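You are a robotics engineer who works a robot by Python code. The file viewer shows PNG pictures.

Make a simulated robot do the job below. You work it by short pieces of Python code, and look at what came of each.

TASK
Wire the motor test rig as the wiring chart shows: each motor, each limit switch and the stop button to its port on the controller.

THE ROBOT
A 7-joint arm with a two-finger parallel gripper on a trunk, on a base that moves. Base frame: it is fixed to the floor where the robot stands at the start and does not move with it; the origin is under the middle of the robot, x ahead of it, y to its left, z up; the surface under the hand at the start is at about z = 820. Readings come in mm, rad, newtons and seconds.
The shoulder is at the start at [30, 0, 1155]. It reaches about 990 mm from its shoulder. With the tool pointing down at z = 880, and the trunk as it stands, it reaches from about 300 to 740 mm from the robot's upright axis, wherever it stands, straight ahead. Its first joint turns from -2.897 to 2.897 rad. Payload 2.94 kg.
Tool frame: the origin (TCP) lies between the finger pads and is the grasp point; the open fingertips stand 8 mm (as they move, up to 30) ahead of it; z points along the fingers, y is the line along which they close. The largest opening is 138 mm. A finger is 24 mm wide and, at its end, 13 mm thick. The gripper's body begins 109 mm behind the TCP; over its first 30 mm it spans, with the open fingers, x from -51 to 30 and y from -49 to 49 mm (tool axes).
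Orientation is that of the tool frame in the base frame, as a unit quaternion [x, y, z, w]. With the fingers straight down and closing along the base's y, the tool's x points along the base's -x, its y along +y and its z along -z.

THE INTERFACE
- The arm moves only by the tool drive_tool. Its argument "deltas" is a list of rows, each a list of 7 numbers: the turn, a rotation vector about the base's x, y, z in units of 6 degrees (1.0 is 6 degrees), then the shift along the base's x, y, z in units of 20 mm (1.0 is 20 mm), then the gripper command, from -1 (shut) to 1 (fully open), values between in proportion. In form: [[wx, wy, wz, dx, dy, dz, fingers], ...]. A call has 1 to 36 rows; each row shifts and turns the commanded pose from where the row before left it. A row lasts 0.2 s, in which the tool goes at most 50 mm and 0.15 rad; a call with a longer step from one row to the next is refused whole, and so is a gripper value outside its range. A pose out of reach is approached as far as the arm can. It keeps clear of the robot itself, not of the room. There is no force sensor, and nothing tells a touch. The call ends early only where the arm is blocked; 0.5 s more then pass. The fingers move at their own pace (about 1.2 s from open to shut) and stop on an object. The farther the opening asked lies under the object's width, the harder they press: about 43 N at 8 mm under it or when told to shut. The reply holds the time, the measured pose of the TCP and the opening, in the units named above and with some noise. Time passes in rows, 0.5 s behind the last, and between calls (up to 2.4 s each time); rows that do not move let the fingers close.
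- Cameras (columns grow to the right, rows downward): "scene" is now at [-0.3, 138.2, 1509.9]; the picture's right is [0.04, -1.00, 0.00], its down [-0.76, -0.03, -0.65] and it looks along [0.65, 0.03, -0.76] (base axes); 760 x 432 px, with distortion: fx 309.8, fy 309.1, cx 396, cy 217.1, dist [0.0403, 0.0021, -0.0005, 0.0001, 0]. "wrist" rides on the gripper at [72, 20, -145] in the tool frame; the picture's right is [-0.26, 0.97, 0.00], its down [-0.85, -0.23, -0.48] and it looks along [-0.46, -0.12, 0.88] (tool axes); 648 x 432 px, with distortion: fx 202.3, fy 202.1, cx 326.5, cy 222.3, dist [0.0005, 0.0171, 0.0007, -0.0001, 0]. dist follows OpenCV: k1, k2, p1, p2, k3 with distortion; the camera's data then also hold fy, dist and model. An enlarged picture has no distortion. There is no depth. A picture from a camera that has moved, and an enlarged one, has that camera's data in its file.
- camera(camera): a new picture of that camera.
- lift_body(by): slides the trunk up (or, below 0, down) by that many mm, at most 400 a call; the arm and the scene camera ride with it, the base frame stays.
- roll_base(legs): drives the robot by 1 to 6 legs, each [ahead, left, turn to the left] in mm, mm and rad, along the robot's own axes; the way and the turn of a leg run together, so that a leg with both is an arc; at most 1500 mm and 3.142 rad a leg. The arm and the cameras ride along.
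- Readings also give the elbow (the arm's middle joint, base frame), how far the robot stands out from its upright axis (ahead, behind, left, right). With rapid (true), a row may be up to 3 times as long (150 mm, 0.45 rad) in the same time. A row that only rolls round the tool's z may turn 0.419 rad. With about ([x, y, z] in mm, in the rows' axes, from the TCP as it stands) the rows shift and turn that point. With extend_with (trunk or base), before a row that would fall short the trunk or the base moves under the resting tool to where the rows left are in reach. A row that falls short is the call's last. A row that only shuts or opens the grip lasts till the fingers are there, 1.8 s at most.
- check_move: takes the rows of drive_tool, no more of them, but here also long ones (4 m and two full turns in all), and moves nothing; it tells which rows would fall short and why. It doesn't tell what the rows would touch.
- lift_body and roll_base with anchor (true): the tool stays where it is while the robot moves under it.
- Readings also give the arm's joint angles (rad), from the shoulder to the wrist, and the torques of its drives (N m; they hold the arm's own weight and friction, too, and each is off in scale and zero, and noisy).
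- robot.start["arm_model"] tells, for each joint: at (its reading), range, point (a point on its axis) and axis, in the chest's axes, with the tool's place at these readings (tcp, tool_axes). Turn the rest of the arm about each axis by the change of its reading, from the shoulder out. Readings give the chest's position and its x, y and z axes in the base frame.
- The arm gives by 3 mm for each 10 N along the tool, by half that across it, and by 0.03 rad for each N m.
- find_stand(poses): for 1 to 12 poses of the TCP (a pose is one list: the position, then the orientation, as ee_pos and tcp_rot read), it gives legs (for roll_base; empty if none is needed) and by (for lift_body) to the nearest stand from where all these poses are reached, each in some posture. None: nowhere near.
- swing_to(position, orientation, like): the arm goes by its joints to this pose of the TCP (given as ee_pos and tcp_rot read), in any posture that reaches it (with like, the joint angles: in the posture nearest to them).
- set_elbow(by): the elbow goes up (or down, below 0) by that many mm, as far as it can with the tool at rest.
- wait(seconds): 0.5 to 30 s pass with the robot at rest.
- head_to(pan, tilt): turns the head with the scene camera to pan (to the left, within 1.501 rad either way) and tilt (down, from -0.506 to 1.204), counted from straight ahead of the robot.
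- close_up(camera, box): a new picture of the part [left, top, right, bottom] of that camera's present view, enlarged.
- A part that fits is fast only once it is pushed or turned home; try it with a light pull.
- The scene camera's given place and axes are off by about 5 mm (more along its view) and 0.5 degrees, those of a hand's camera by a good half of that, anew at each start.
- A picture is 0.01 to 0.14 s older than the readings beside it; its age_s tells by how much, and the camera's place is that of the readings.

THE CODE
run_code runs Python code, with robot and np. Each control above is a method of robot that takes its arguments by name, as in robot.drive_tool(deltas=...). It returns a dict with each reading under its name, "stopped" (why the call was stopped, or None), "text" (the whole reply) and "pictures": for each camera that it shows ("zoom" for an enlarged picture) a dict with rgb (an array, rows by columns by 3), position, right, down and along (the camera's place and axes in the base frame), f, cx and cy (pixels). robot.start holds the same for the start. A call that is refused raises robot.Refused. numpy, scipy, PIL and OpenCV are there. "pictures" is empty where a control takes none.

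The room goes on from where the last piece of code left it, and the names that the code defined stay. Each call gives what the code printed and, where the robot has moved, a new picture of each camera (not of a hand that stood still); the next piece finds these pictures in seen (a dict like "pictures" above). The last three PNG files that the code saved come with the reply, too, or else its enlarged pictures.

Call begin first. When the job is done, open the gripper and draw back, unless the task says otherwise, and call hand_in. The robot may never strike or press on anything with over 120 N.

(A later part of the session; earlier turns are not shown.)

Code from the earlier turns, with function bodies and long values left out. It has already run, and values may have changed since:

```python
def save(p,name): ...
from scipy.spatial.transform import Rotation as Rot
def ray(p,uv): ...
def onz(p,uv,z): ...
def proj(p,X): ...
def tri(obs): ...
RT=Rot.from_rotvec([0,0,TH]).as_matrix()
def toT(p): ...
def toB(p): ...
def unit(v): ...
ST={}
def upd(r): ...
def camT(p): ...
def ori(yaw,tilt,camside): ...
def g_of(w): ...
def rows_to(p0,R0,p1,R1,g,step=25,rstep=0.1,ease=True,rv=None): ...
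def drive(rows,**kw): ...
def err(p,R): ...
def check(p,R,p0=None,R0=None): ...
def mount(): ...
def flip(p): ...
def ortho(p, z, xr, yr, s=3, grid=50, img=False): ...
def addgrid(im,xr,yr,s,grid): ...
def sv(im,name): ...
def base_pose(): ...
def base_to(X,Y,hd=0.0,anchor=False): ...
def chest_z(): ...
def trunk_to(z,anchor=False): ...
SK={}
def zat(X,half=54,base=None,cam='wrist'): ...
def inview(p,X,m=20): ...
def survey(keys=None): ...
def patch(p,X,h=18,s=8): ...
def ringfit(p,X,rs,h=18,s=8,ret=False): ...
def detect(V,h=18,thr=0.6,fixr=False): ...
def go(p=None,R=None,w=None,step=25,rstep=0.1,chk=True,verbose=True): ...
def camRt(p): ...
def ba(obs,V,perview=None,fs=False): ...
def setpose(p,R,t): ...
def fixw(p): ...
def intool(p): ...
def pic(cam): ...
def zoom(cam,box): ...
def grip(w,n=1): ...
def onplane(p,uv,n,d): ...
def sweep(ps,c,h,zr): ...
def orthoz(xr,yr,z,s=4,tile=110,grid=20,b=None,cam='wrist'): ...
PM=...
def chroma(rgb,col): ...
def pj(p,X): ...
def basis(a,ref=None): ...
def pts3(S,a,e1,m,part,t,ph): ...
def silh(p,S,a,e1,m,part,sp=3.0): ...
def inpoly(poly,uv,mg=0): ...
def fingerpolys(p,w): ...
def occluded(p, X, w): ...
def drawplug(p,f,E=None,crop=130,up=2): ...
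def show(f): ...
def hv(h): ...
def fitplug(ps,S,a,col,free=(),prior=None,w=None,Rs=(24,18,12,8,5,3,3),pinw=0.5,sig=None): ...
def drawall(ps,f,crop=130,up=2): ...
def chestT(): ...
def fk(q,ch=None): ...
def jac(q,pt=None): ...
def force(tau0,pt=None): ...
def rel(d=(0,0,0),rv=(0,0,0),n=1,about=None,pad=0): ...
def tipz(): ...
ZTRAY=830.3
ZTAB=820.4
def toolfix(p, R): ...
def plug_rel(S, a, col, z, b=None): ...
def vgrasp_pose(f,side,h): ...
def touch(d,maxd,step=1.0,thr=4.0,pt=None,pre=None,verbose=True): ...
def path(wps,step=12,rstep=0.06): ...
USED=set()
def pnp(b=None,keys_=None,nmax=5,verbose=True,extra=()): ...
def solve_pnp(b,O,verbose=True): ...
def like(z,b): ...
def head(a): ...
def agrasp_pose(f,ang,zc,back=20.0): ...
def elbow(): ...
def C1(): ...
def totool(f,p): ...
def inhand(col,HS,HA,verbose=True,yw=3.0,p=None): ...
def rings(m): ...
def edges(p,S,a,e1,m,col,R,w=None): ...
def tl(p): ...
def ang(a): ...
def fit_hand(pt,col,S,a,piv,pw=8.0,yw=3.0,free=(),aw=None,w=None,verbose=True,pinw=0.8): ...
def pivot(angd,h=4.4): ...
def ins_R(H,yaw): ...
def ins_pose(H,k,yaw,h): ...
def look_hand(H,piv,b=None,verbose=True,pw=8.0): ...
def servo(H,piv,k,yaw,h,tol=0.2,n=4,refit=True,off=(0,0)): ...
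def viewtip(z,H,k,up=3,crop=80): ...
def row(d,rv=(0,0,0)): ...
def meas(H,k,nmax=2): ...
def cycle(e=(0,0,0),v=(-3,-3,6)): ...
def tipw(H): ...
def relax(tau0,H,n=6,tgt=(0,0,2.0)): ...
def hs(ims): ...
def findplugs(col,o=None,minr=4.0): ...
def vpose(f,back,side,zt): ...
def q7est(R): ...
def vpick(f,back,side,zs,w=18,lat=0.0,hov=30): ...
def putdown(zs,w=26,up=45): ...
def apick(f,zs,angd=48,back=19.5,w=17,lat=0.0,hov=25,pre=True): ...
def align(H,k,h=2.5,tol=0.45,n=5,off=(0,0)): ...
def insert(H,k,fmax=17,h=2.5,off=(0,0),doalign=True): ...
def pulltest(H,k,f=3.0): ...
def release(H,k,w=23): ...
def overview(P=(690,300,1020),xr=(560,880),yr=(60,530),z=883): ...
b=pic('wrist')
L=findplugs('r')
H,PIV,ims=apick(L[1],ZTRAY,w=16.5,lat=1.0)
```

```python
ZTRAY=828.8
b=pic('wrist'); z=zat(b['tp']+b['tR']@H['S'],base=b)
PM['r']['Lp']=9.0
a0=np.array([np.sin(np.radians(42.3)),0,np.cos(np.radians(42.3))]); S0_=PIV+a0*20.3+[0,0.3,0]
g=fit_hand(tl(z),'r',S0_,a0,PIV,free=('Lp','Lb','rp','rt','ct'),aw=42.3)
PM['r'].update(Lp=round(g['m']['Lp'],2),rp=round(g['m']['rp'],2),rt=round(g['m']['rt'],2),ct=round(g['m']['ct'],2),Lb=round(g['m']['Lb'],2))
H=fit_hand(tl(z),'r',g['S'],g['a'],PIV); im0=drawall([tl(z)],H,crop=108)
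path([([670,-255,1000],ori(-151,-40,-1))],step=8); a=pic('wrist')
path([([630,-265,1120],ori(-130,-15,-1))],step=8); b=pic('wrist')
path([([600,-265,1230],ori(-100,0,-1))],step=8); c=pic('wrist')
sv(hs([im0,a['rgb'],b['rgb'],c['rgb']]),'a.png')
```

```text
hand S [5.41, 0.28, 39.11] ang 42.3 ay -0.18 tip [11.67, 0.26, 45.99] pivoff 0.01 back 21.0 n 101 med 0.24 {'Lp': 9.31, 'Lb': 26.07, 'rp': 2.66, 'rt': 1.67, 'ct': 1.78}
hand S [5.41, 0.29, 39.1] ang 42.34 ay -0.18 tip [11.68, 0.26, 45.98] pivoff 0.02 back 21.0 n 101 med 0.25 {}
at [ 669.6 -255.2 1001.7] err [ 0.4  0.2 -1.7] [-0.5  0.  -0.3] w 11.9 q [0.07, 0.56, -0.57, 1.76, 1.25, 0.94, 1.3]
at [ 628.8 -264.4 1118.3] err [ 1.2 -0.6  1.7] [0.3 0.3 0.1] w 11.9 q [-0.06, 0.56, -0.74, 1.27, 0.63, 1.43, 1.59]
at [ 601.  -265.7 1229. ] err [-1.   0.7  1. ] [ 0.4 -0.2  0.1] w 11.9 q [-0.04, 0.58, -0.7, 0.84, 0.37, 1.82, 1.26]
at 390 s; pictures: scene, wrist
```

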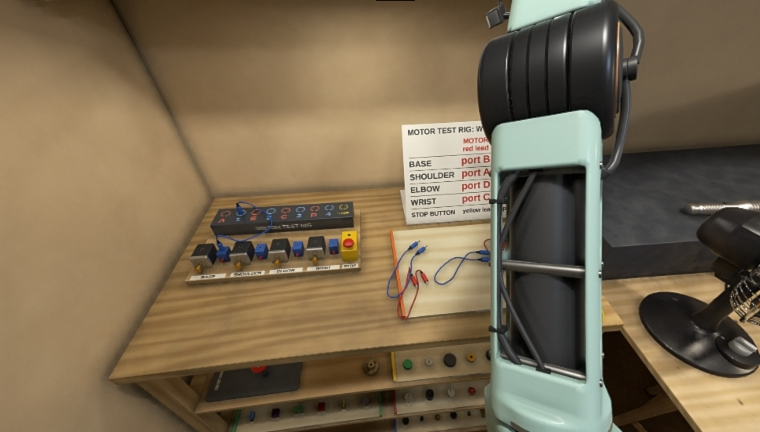

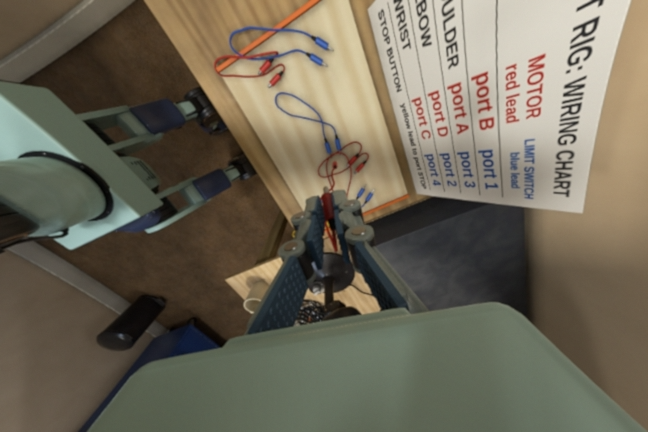

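View /workdir/runs/start0/a.png

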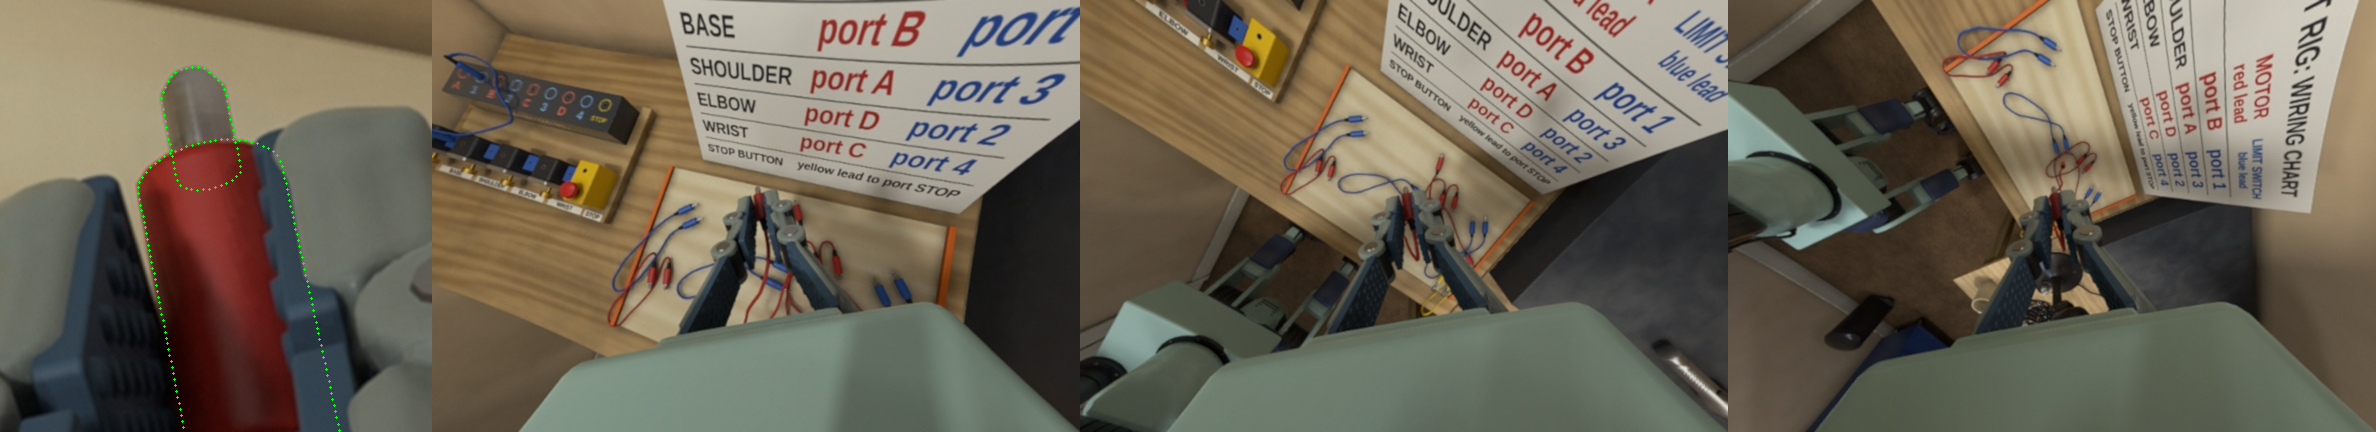

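```python
path([([520,-200,1260],ori(-60,0,-1))],step=10)
upd(robot.head_to(pan=0.0,tilt=0.5)); s=pic('scene')
b=pic('wrist'); z=zoom('wrist',[220,110,440,260])
sv(hs([b['rgb'],z['rgb']]),'a.png'); sv(s['rgb'],'b.png'); SH=s
```

```text
at [ 519.6 -199.8 1260.8] err [ 0.4 -0.2 -0.8] [-0.1 -0.2  0.1] w 11.9 q [-0.24, 0.24, -0.59, 1.21, 0.14, 1.74, 0.73]
at 397 s; pictures: scene, wrist, a.png, b.png
```

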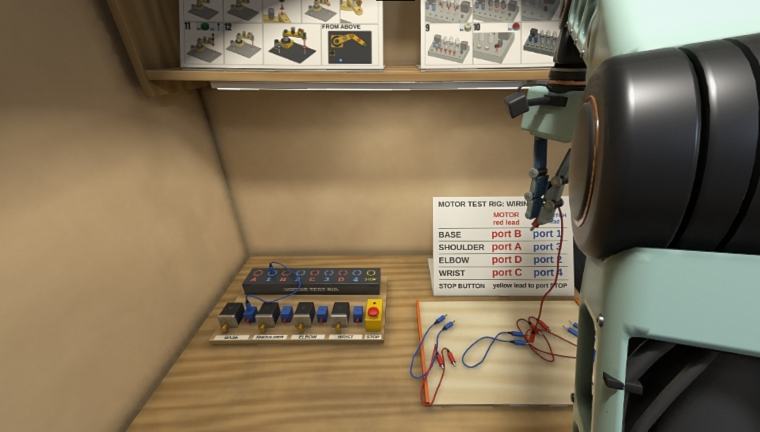

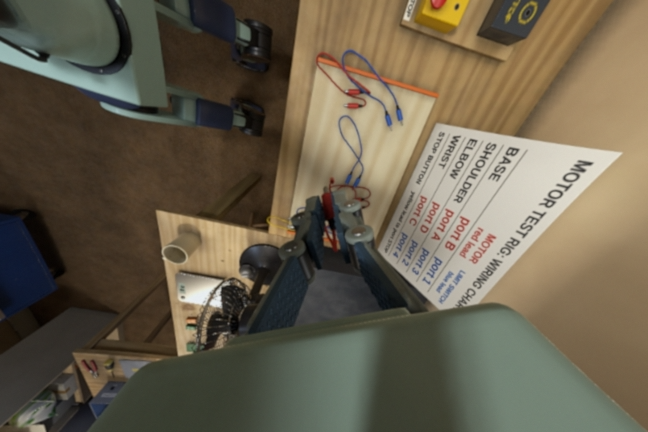

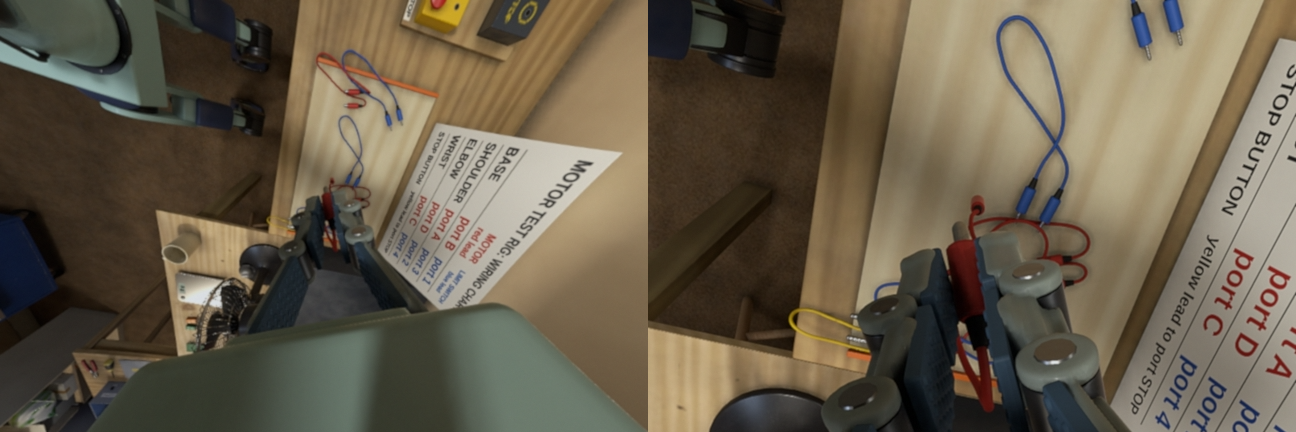

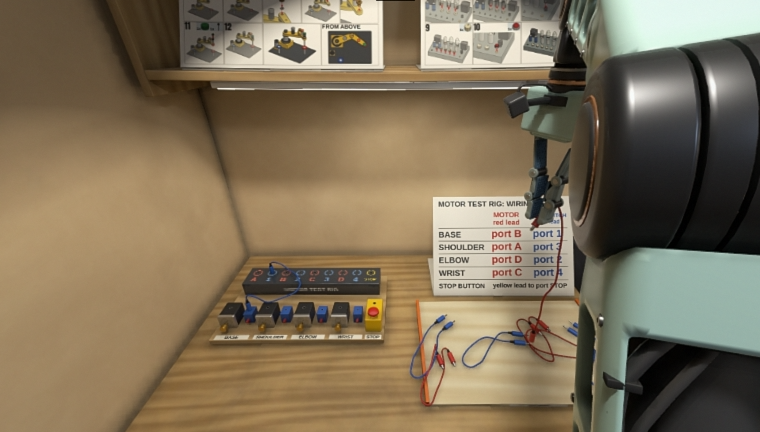

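```python
print('shelf corner',onplane(SH,(151,96),[0,1,0],550),onplane(SH,(147,72),[0,1,0],540))
base_to(50,170)
upd(robot.head_to(pan=0.0,tilt=0.7))
path([([500,150,1250],ori(-30,10,-1))],step=10)
r=upd(robot.set_elbow(by=80)); print(elbow(),ST['q'])
path([([495,170,1190],ori(-20,15,-1)),([500,250,1130],ori(-10,25,-1))],step=8); a=pic('wrist')
path([([530,370,1040],ori(10,35,-1))],step=10); print(elbow())
trunk_to(980,anchor=True)
b=pic('wrist'); s=pic('scene')
sv(hs([flip(a),flip(b)]),'a.png'); sv(zat([560,300,900],130,s,'scene')['rgb'],'b.png')
```

```text
shelf corner [ 786.4  550.  1388.5] [ 786.8  540.  1434.2]
base (array([ 53. , 164.1]), -0.0040000000000000036) tcp [ 520.5   71.7 1260.9]
at [ 498.8  148.4 1251.1] err [ 1.2  1.6 -1.1] [0.1 0.1 0. ] w 11.9 q [-0.45, -0.02, -0.42, 1.52, -0.1, 1.49, 0.55]
[ 111.5  165.5 1461. ] [-0.4 -0.  -0.4  1.5 -0.1  1.5  0.5]
at [ 502.3  252.6 1128.4] err [-2.3 -2.6  1.6] [-0.3 -0.1 -0.1] w 11.9 q [-0.56, -0.15, -0.2, 2.06, -0.31, 0.87, 0.69]
at [ 527.8  368.6 1040.5] err [ 2.2  1.4 -0.5] [0.1 0.2 0. ] w 11.9 q [-2.33, -0.3, -1.63, 2.22, -1.14, 0.6, 1.31]
[ 181.3  113.6 1444.3]
chest 980.3 tcp [ 527.9  368.3 1041. ]
at 420 s; pictures: scene, wrist, a.png, b.png
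```

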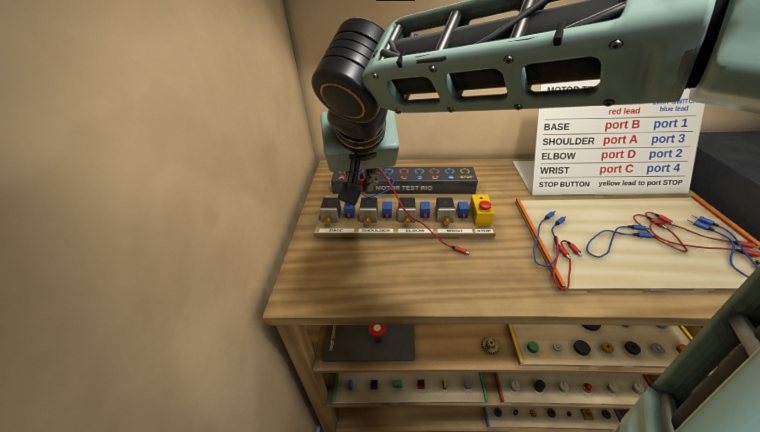

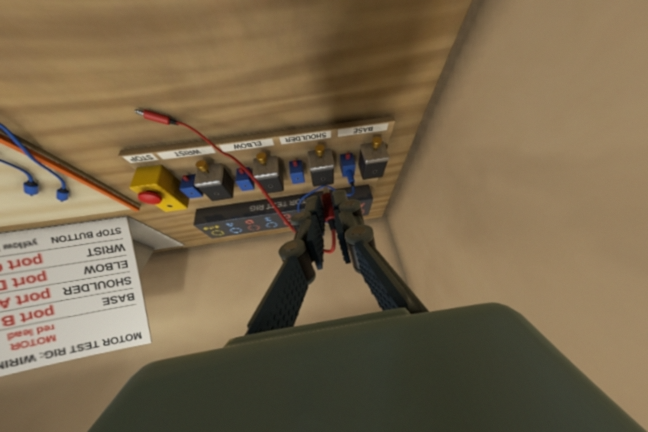

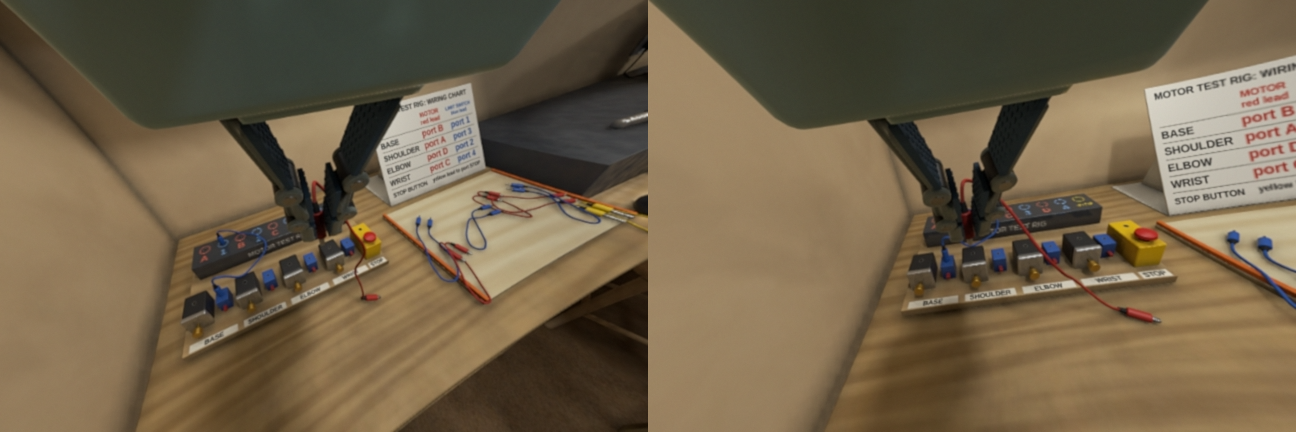

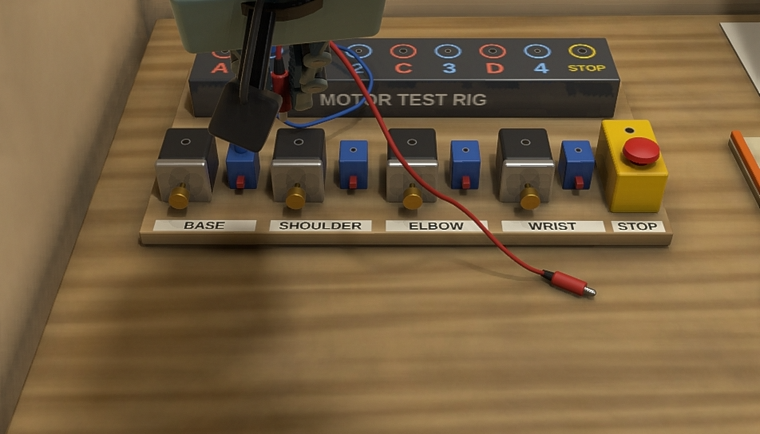

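```python
print(ST['q'],elbow())
P,R=ins_pose(H,'mB',18,45); print(check(P,R))
go(P+[-40,-10,20],R,step=10,rstep=0.06); print(elbow())
go(P,R,step=10); print(elbow())
H,z,b=servo(H,PIV,'mB',18,14,tol=1.0,n=2)
sv(hs([flip(b),drawall([tl(z)],H,crop=108)[::-1,::-1]]),'a.png')
s=pic('scene'); sv(zat([640,400,900],110,s,'scene')['rgb'],'b.png')
```

```text
[-2.  -0.4 -1.2  2.  -0.9  1.   1. ] [ 169.2   58.3 1313.6]
every row is in reach
at [613.4 457.2 986.8] err [-0.5  0.3  1.2] [ 0.   0.1 -0.2] w 11.9 q [-2.7, -0.47, -1.85, 1.88, -1.23, 0.7, 1.17]
[ 252.4  123.3 1299. ]
at [652.3 467.1 969.3] err [ 0.6  0.4 -1.3] [ 0.   0.1 -0.2] w 11.9 q [-2.82, -0.59, -1.95, 1.77, -1.31, 0.73, 1.16]
[ 293.   131.4 1272.2]
servo e [0.42, -0.52, -31.88] rv [0.1, -1.2, -0.1] ang 43.6 tip [12.03, 0.44, 45.35] pnp 2 med 0.25
servo e [0.62, -0.14, 0.12] rv [0.1, -0.1, 0.4] ang 43.4 tip [11.95, 0.28, 45.4] pnp 4 med 0.23
at 428 s; pictures: scene, wrist, a.png, b.png
```

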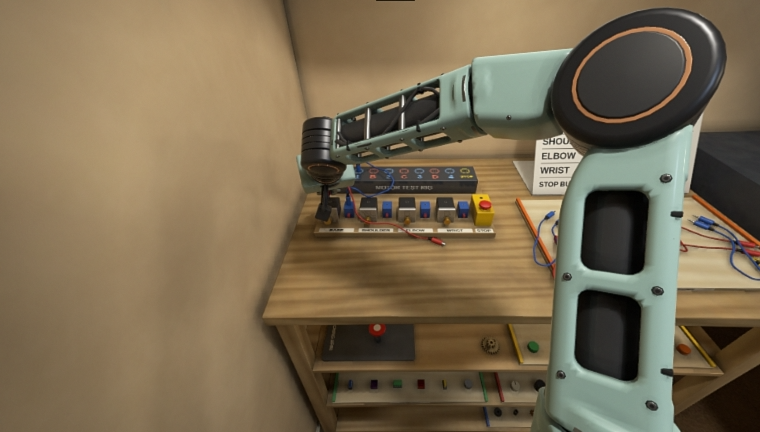

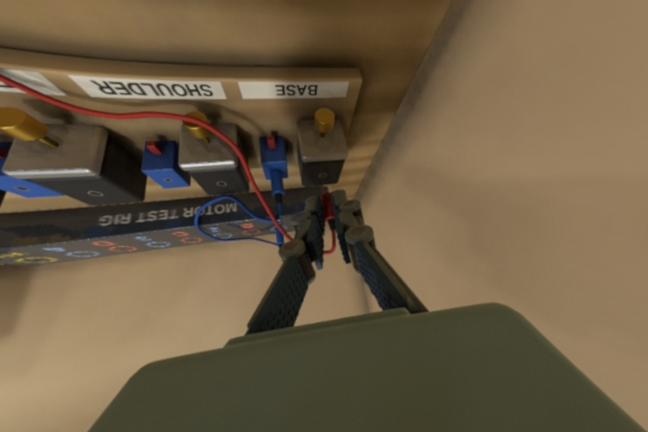

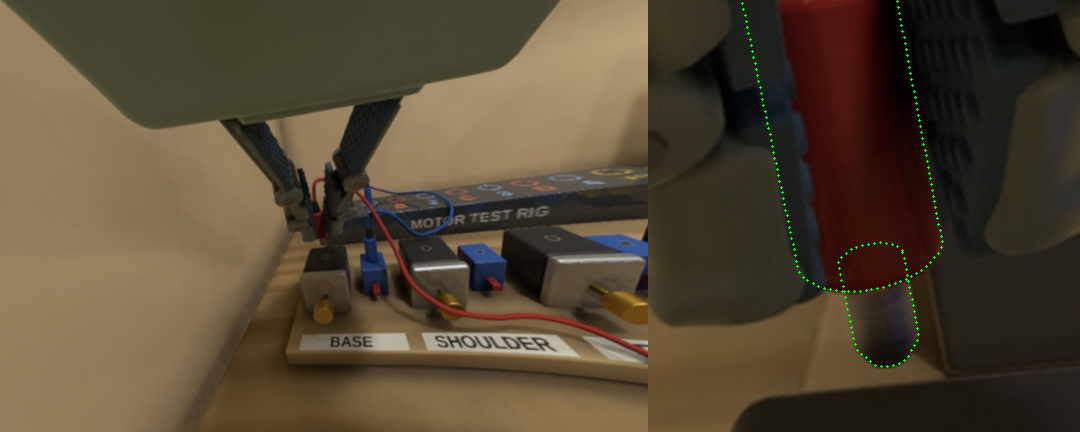

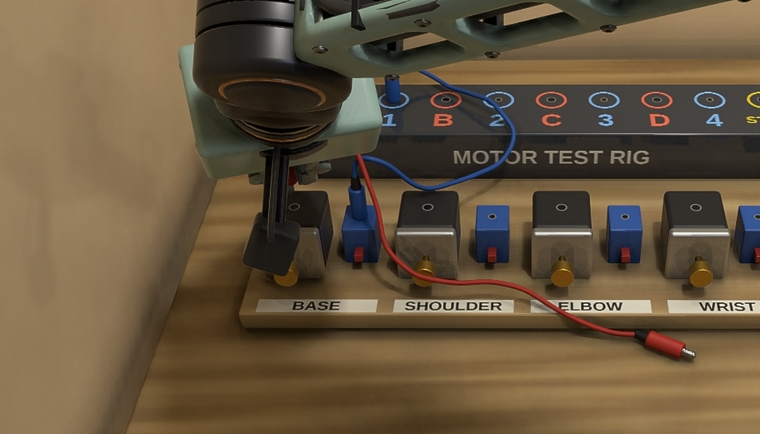

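```python
def insert(H,k,fmax=17,fcap=28,h=2.5,off=None,doalign=True):
    Lp=H['m']['Lp']; ims=[]
    if off is None: off=0.4*unit(ST['R'][:2,2])
    off=np.array(off)
    if doalign: e,z=align(H,k,h,off=off)
    else: e,z,b=meas(H,k)
    ims.append(viewtip(z,H,k)); tau0=ST['tau'].copy(); ST['tau0']=tau0; log=[]; ok=False; F=np.zeros(3); got=False
    for i in range(60):
        lat=np.clip(-0.5*(e[:2]-off),-0.5,0.5) if e[2]>-1 and F[2]<2.5 else np.clip(F[:2]*0.12,-0.6,0.6)
        rel([lat[0],lat[1],-1.5]); e,z,b=meas(H,k); F=force(tau0,tipw(H)); log.append('(%.1f %.1f %.1f|%.0f %.0f %.0f)'%(*e,*F))
        if e[2]<-1.5 and not got: ims.append(viewtip(z,H,k)); got=True
        if e[2]>-1.8 and F[2]>6: print('MISS'); break
        if F[2]>fmax and e[2]<-Lp+0.6: ok=True; break
        if F[2]>fcap: break
        if e[2]<-Lp-2.5: print('SLIP'); break
    print(' '.join(log))
    ims.append(viewtip(z,H,k)); print('seated' if ok else 'NOT SEATED')
    return ok,ims
def plug_in(H,k,**kw):
    ok,ims=insert(H,k,**kw)
    if ok: ok,im=pulltest(H,k); ims.append(im); print('holds',ok)
    sv(hs(ims),'a.png'); return ok
print(np.round(ST['q'],2).tolist(),check(ST['p']-[0,0,35],ST['R']))
ok=plug_in(H,'mB')
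```

```text
[-2.83, -0.65, -1.96, 1.83, -1.5, 0.74, 1.32] every row is in reach
align [0.34, 0.68, 2.59] 3
align [0.84, -0.15, 2.95] 3
align [0.29, -0.75, 2.73] 3
align [0.23, 0.72, 2.37] 3
align [0.18, -0.19, 2.43] 3
(0.6 -0.2 1.0|0 0 -0) (0.8 0.0 -0.5|0 1 -1) (0.9 -0.1 -1.5|1 0 1) (0.9 -0.0 -2.3|1 -0 2) (0.6 0.0 -3.1|2 0 3) (0.5 0.0 -3.3|-3 -2 7) (0.8 -0.0 -4.3|-1 -2 8) (0.9 -0.0 -4.4|0 -2 7) (0.5 0.1 -4.9|1 -2 9) (0.9 -0.0 -5.8|2 0 11) (0.9 0.0 -8.7|0 -1 10) (1.0 0.0 -9.9|1 -1 10) (0.7 0.1 -9.8|0 -1 13) (0.7 0.2 -9.8|-0 -2 16) (1.3 -0.0 -10.2|0 -0 16) (1.4 -0.0 -10.2|-2 -1 20)
seated
pull [np.float64(14.3), np.float64(10.9), np.float64(6.1), np.float64(3.0), np.float64(-0.2), np.float64(-3.2)] depth -10.21 -> -10.03
holds True
at 444 s; pictures: scene, wrist, a.png
```

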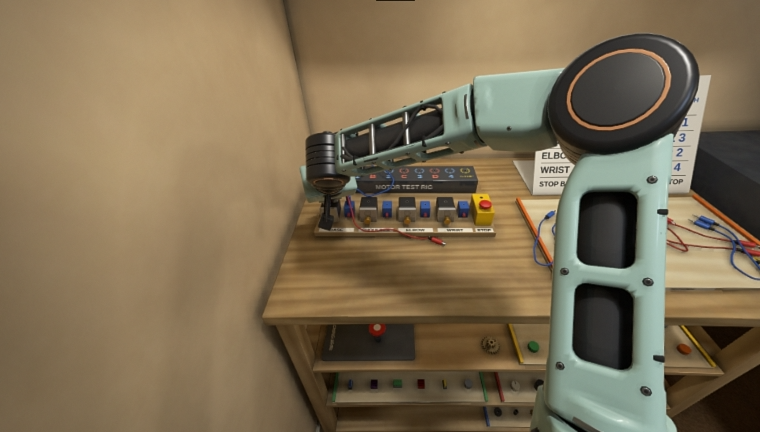

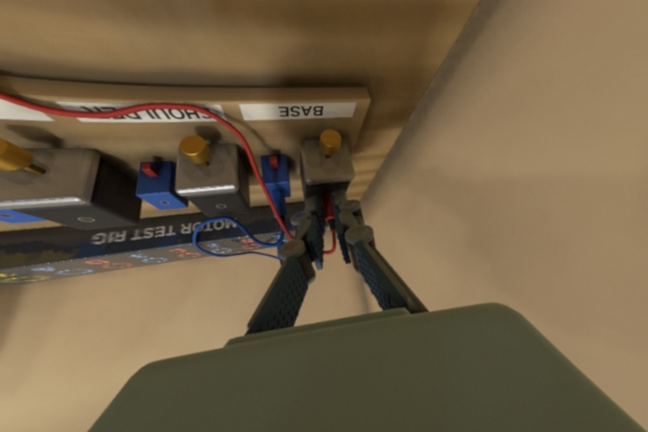

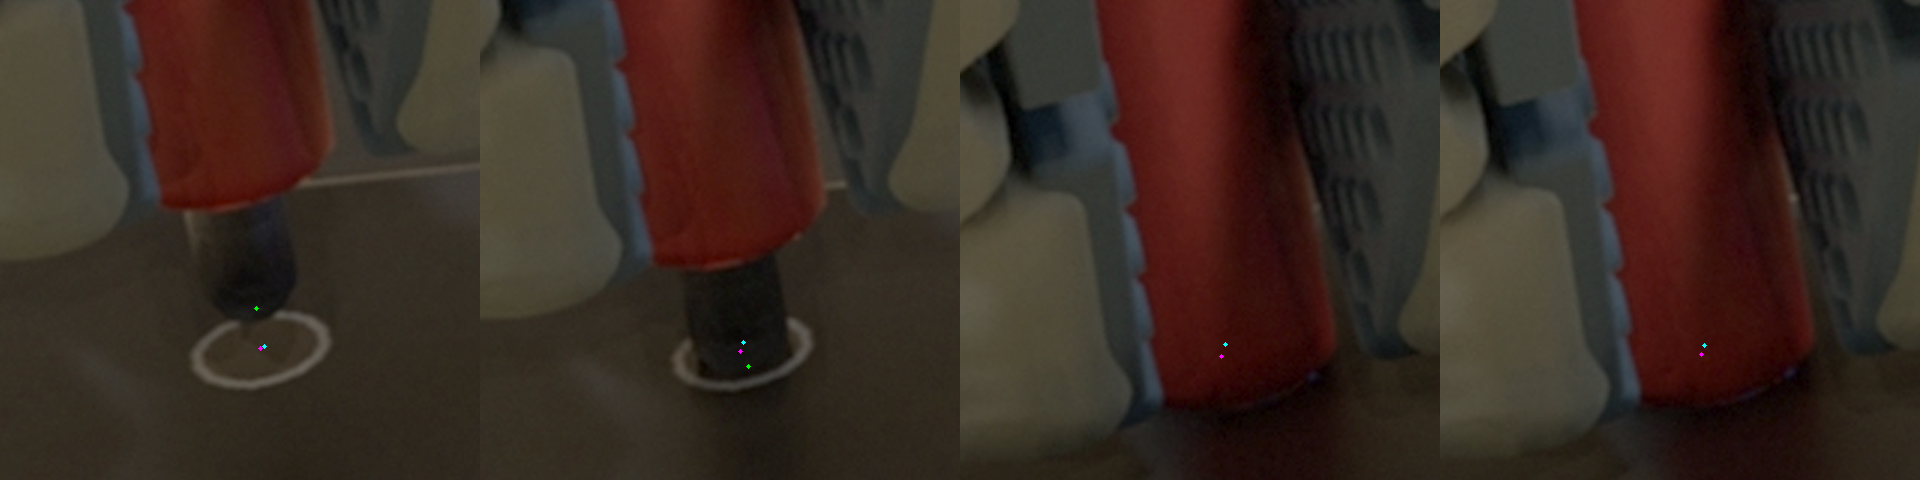

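```python
ims=release(H,'mB'); sv(hs(ims),'a.png')
go([560,330,1060],ori(10,20,-1),step=15)
trunk_to(1100)
go([550,180,1130],ori(0,0,-1),step=20)
def swing(p,R,like_):
    r=upd(robot.swing_to(position=[float(x) for x in toB(p)],orientation=[float(x) for x in Rot.from_matrix(RT@R).as_quat()],like=[float(x) for x in like_]))
    print('swing',r['stopped'],ST['p'],np.round(ST['q'],2).tolist(),elbow())
swing([550,180,1130],ori(0,0,-1),[0.4,0.25,0.4,1.45,-0.1,1.45,0.0])
go([560,230,960],ori(0,-10,-1),w=110)
b=pnp(); sv(orthoz((460,720),(100,500),826.4,s=3,tile=140,grid=50,b=b),'b.png'); L=findplugs('r')
```

```text
relaxed [-0.2  0.8  0.9]
width 22.4
at [ 558.3  330.  1060.3] err [ 1.7 -0.  -0.3] [-0.3  0.3  0. ] w 22.4 q [-2.33, -0.62, -1.4, 1.66, -0.86, 1.35, 0.8]
chest 1100.9 tcp [ 559.   329.4 1181.8]
at [ 549.3  179.8 1131. ] err [ 0.7  0.2 -1. ] [-0.1  0.2 -0.1] w 22.4 q [-2.21, -0.76, -1.53, 1.55, -0.76, 1.61, 0.65]
swing None [ 549.9  180.4 1128.8] [0.3, 0.25, 0.4, 1.55, -0.1, 1.36, 0.11] [ 203.6  141.2 1442.6]
at [559.7 229.4 959.8] err [0.3 0.6 0.2] [ 0.1  0.2 -0. ] w 109.8 q [0.14, 0.57, 0.37, 1.6, -0.18, 1.18, 0.27]
pnp ['mE', 'mW', 'sE', 'sW'] dt [-0.46, -0.13, 0.35] dr [0.0, -0.0, -0.02] res 0.14 tp-ee [-0.0, 0.3, 0.3]
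plug [589.2 212.7] head -118.6 area 288 len 24.7
at 464 s; pictures: scene, wrist, a.png, b.png
```

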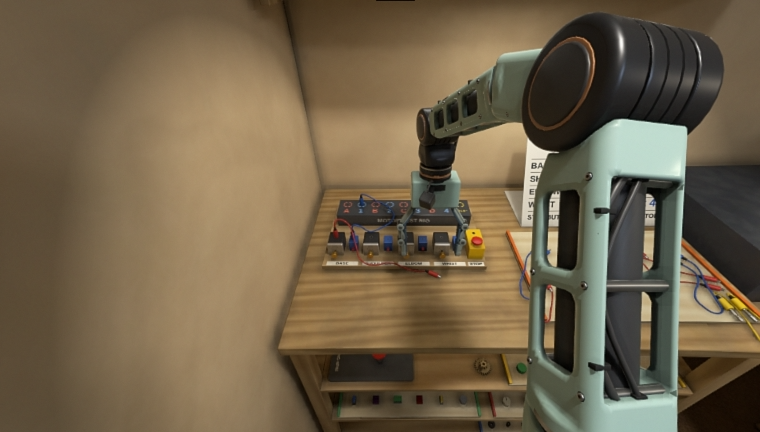

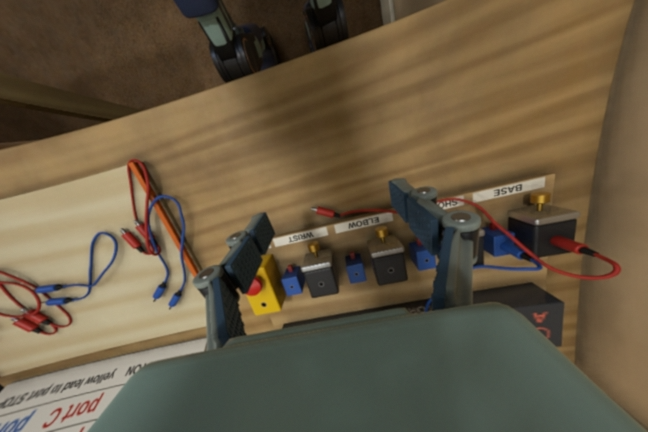

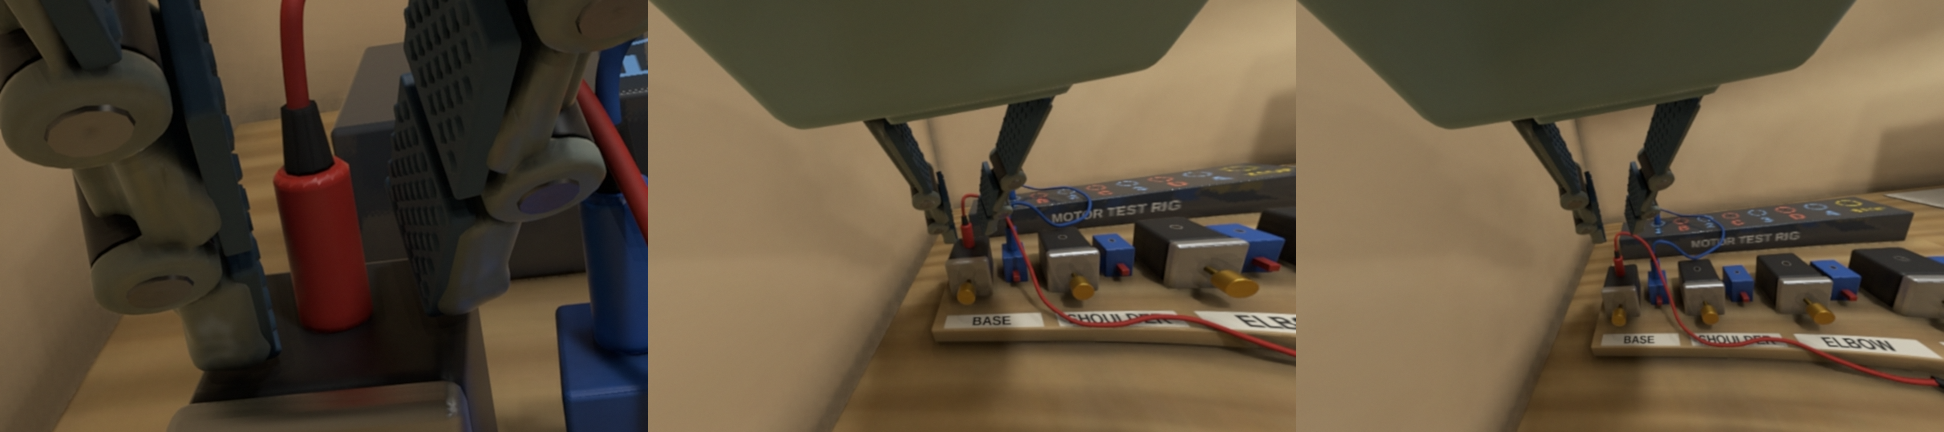

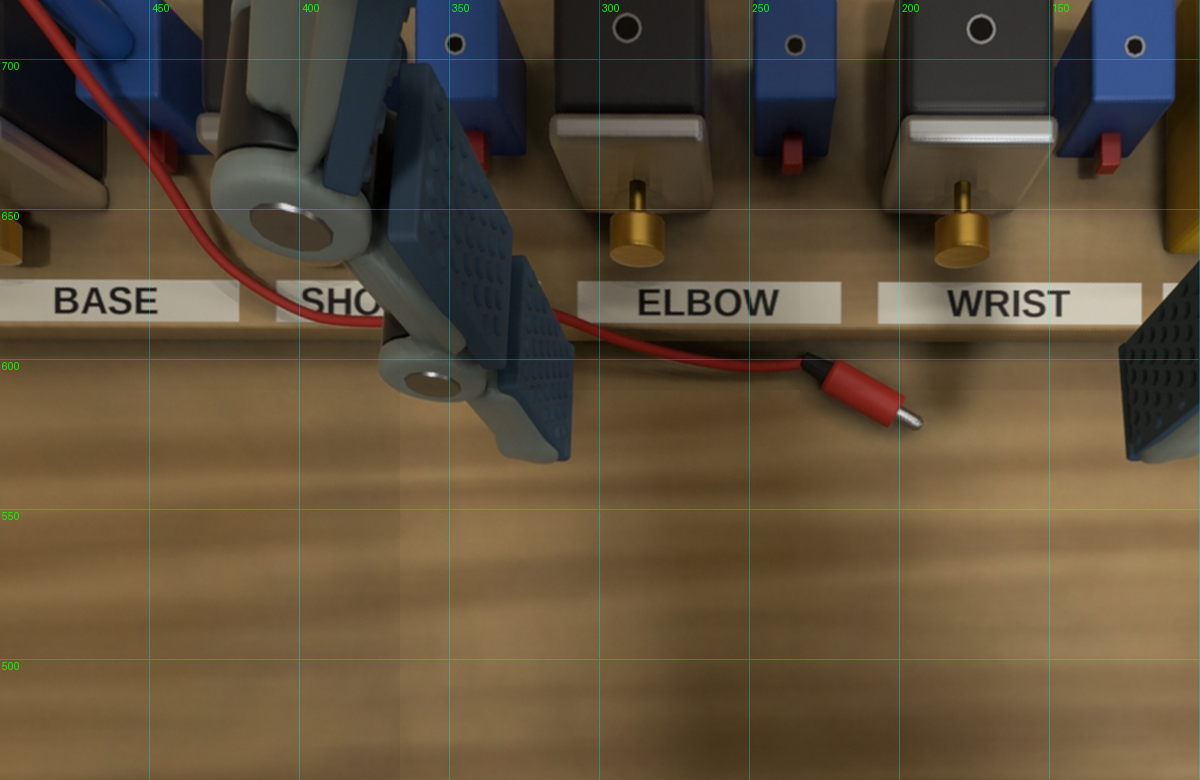

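```python
def vpick(f,back,side,zs,w=18,lat=0.0,hov=30,slow=10):
    col=f['col']; zc=zs+PM[col]['rb']
    P,R=vpose(f,back,side,zs+hov)
    go(P+[0,0,30],R,w=w); go(P,R,step=10,verbose=False)
    p,f=plug_rel(f['S'],f['a'],col,zc); show(f)
    P2,R2=vpose(f,back,side,zs+hov); n=np.cross([0,0,1],f['a'])
    d=P2-p['tp']+n*lat; rv=np.degrees(Rot.from_matrix(R2@p['tR'].T).as_rotvec()); print('corr',d,rv)
    assert np.linalg.norm(d[:2])<8 and abs(rv[2])<15 and f['n']>40
    rel([d[0],d[1],0],rv=rv,n=2)
    rel([0,0,-(tipz()-zs-slow)],n=4); rel([0,0,-2])
    s_,hit=touch([0,0,-1],slow+1,thr=3.0,step=1.0 if slow<=10 else 1.5)
    hc=tipz()-zs; print('contact height',round(hc,1))
    if hc>6.5: rel([0,0,25],n=3); raise RuntimeError('landed on something')
    rel([0,0,1.5 if hit else 0]); p1=zat(f['S']-f['a']*8)
    grip(0); p2=zat(f['S']-f['a']*8)
    return f,p1,p2
f,p1,p2=vpick(L[0],1.5,1,ZTAB,w=16,lat=-1.0,slow=24)
rel([-6,0,12],n=3)
go([505,225,ST['p'][2]],ori(75,0,-1),step=8)
zz=putdown(ZTAB,up=70)
b=pic('wrist'); im=orthoz((450,620),(170,340),826.4,s=2.5,tile=200,grid=50,b=b); L=findplugs('r')
sv(hs([p2['rgb'],zz['rgb'],im]),'a.png')
```

```text
at [583.7 202.7 908.9] err [-0.  -0.1 -2. ] [ 0.1 -0.3 -0.2] w 16.5 q [0.36, 0.63, 0.58, 1.74, -0.43, 0.9, -0.66]
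S [581.74, 200.75, 826.34] a [-0.491, -0.871, 0.0] head -119.4 n 102 med 0.7 {'rb': 5.95, 'Lb': 26.07, 'rp': 2.66, 'Lp': 9.31, 'ct': 1.78, 'rt': 1.67, 'rr': 3.7}
corr [-1.1 -1.2  1.7] [ 0.3  0.  -0.8]
touch [(1.5, -1.1, 839.3), (3.0, -1.2, 839.4), (4.5, -0.6, 837.3), (6.0, -0.4, 836.7), (7.5, -1.1, 834.2), (9.0, -1.5, 833.6), (10.5, -1.3, 832.1), (12.0, -2.4, 830.5), (13.5, -1.1, 828.5), (15.0, -1.1, 826.5), (16.5, -0.8, 824.9), (18.0, -1.4, 825.2), (19.5, -1.1, 822.9), (21.0, 4.5, 822.8)]
contact height 2.4
width 12.0
at [502.9 223.7 860.1] err [2.1 1.3 0.3] [-0.1 -0.2 -0.4] w 12.0 q [0.38, 0.57, 0.62, 2.05, -0.52, 0.68, -0.73]
touch [(1.0, 0.8, 825.8), (2.0, -2.5, 825.2), (3.0, 0.8, 824.7), (4.0, 0.2, 824.0), (5.0, -1.9, 823.1), (6.0, 4.7, 823.0)]
width 25.5
plug [508.8 237.1] head -115.3 area 275 len 24.9
at 490 s; pictures: scene, wrist, a.png
```

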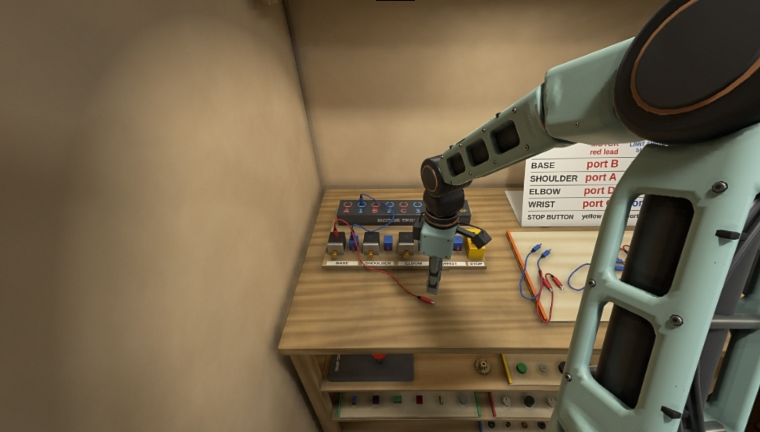

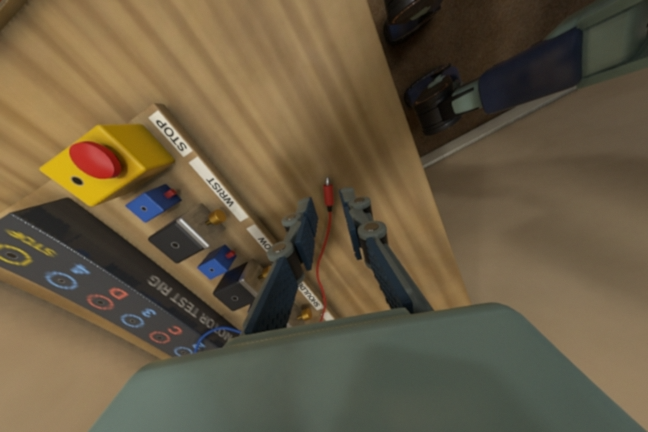

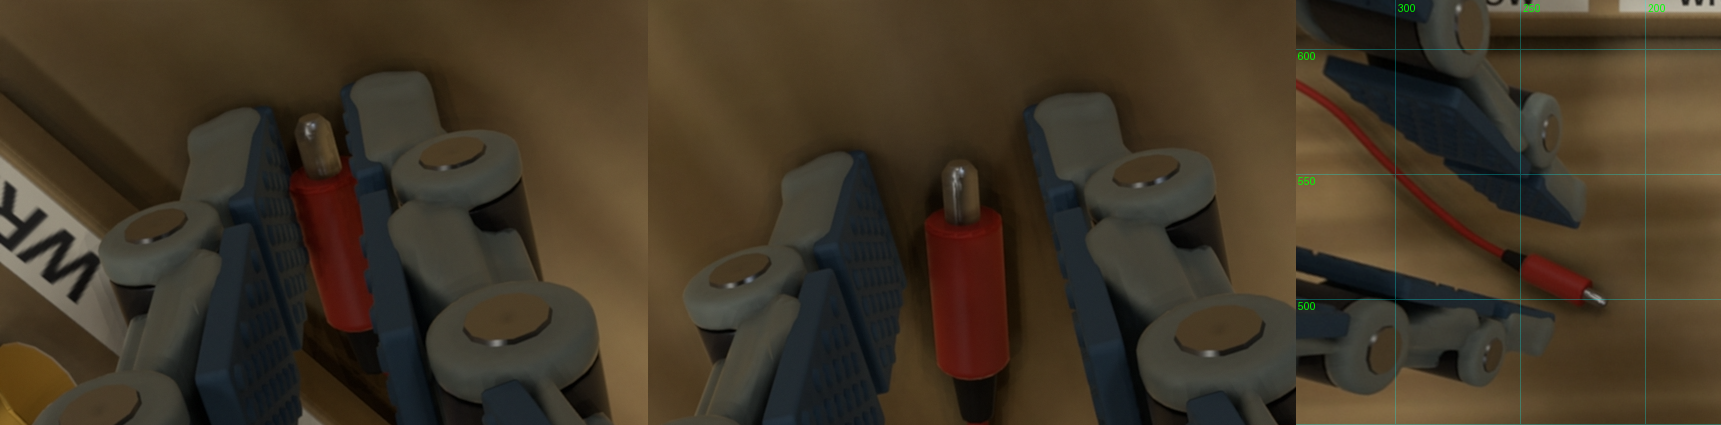

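```python
H,PIV,ims=apick(L[0],ZTAB)
sv(hs(ims),'a.png')
path([([540,300,950],ori(62,-30,-1)),([590,360,1030],ori(45,0,-1)),([680,390,1080],ori(15,25,-1))],step=10,rstep=0.06); a=pic('wrist'); print(elbow())
trunk_to(980,anchor=True)
path([([780,400,1080],ori(5,42,-1))],step=10,rstep=0.06); b=pic('wrist'); print(elbow())
s=pic('scene')
sv(hs([flip(a),flip(b)]),'b.png'); sv(zat([740,400,950],120,s,'scene')['rgb'],'c.png')
```

```text
at [517.7 254.1 913. ] err [-1.2 -0.6 -1. ] [-0.2  0.3  0.3] w 22.7 q [-0.22, 0.93, 0.41, 1.4, -0.7, 1.69, -0.29]
elbow [ 379.5  249.6 1287.4]
S [501.57, 224.85, 826.35] a [-0.431, -0.902, -0.0] head -115.5 n 109 med 0.25 {'rb': 5.95, 'Lb': 26.07, 'rp': 2.66, 'Lp': 9.31, 'ct': 1.78, 'rt': 1.67, 'rr': 3.7}
corr [-0.5  0.5  0.4] [-0.   0.1 -0.2]
S [501.24, 224.64, 826.33] a [-0.425, -0.905, -0.0] head -115.1 n 153 med 0.56 {'rb': 5.95, 'Lb': 26.07, 'rp': 2.66, 'Lp': 9.31, 'ct': 1.78, 'rt': 1.67, 'rr': 3.7}
corr [0.7 0.6 0.2] [-0.   0.2  0.1]
touch [(1.0, 0.2, 827.2), (2.0, -0.8, 827.2), (3.0, 0.2, 824.2), (4.0, -0.1, 824.4), (5.0, -0.8, 822.6), (6.0, 1.1, 822.1), (7.0, 3.1, 822.1)]
width 12.0
contact height 1.13 table-based S [4.05, 0.32, 37.5] ang 42.0
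hand S [3.76, 0.18, 37.89] ang 41.07 ay 0.41 tip [9.88, 0.25, 44.91] pivoff -0.0 back 19.0 n 88 med 0.26 {}
hand S [3.81, 0.21, 37.92] ang 41.18 ay 0.16 tip [9.94, 0.23, 44.93] pivoff 0.02 back 19.1 n 98 med 0.3 {}
at [ 681.3  390.  1079. ] err [-1.3 -0.   1. ] [-0.1 -0.   0. ] w 12.0 q [-0.05, 0.47, 0.46, 1.48, -0.37, 0.82, 0.36]
[ 273.5  191.6 1406.8]
chest 981.3 tcp [ 679.8  389.2 1081.1]
at [ 780.8  401.2 1077.4] err [-0.8 -1.2  2.6] [ 0.3  0.1 -0. ] w 12.0 q [-0.2, 0.55, 0.35, 1.13, -0.56, 0.85, 0.58]
[ 291.3  221.8 1272.7]
at 515 s; pictures: scene, wrist, a.png, b.png, c.png
```

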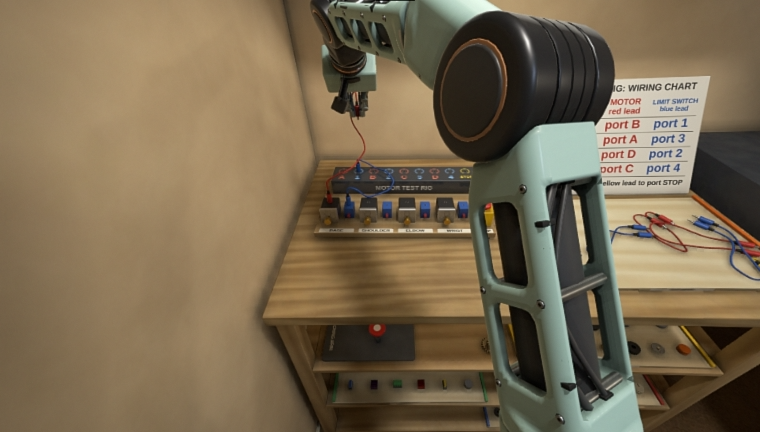

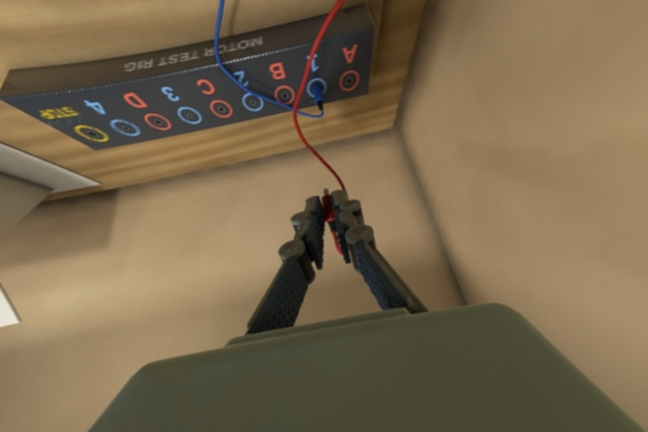

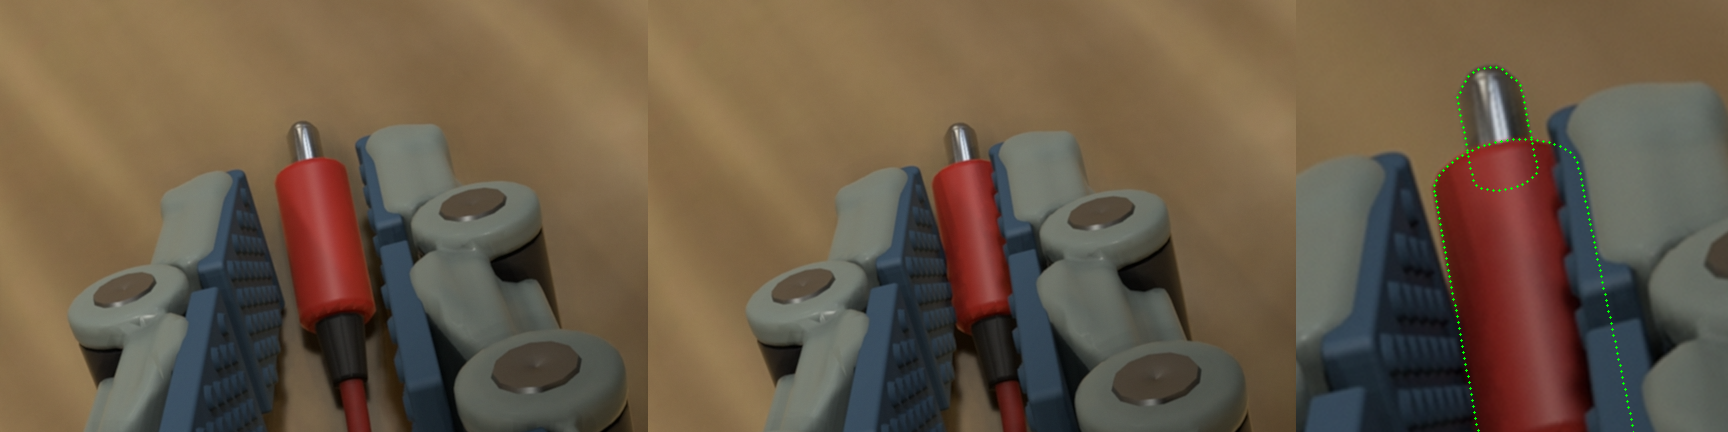

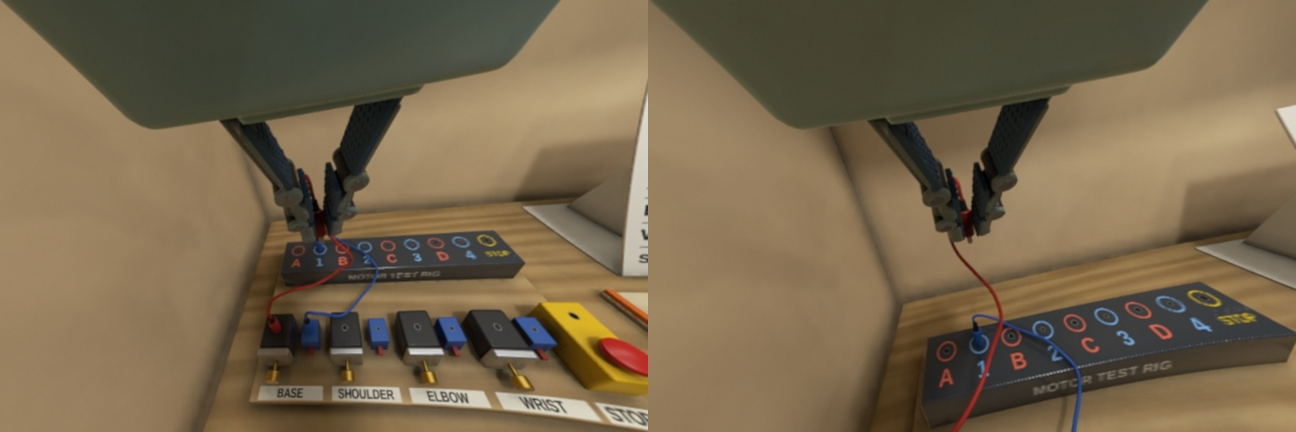

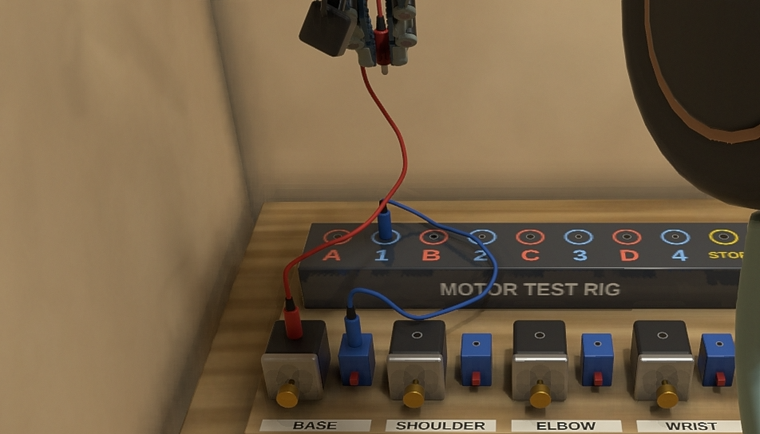

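```python
def peek(c,half=110):
    s=pic('scene'); return zat(c,half,s,'scene')['rgb']
P,R=ins_pose(H,'B',0,50)
path([(P+[0,-40,40],R),(P+[0,-30,0],R)],step=8); a=pic('wrist'); a2=peek([760,390,920],90)
path([(P+[0,0,-15],R)],step=8); b=pic('wrist'); b2=peek([760,390,920],90)
sv(hs([flip(a),flip(b)]),'a.png'); sv(hs([a2,b2]),'b.png')
```

```text
at [793.2 342.3 974.6] err [ 0.3  1.9 -0.9] [-0.3 -0.2  0.1] w 12.0 q [-0.16, 0.57, 0.24, 1.35, -0.6, 0.61, 0.71]
at [795.4 375.4 958.6] err [-1.8 -1.2  0.1] [ 0.1 -0.4  0. ] w 12.0 q [-0.25, 0.62, 0.2, 1.32, -0.64, 0.62, 0.79]
at 522 s; pictures: scene, wrist, a.png, b.png
```

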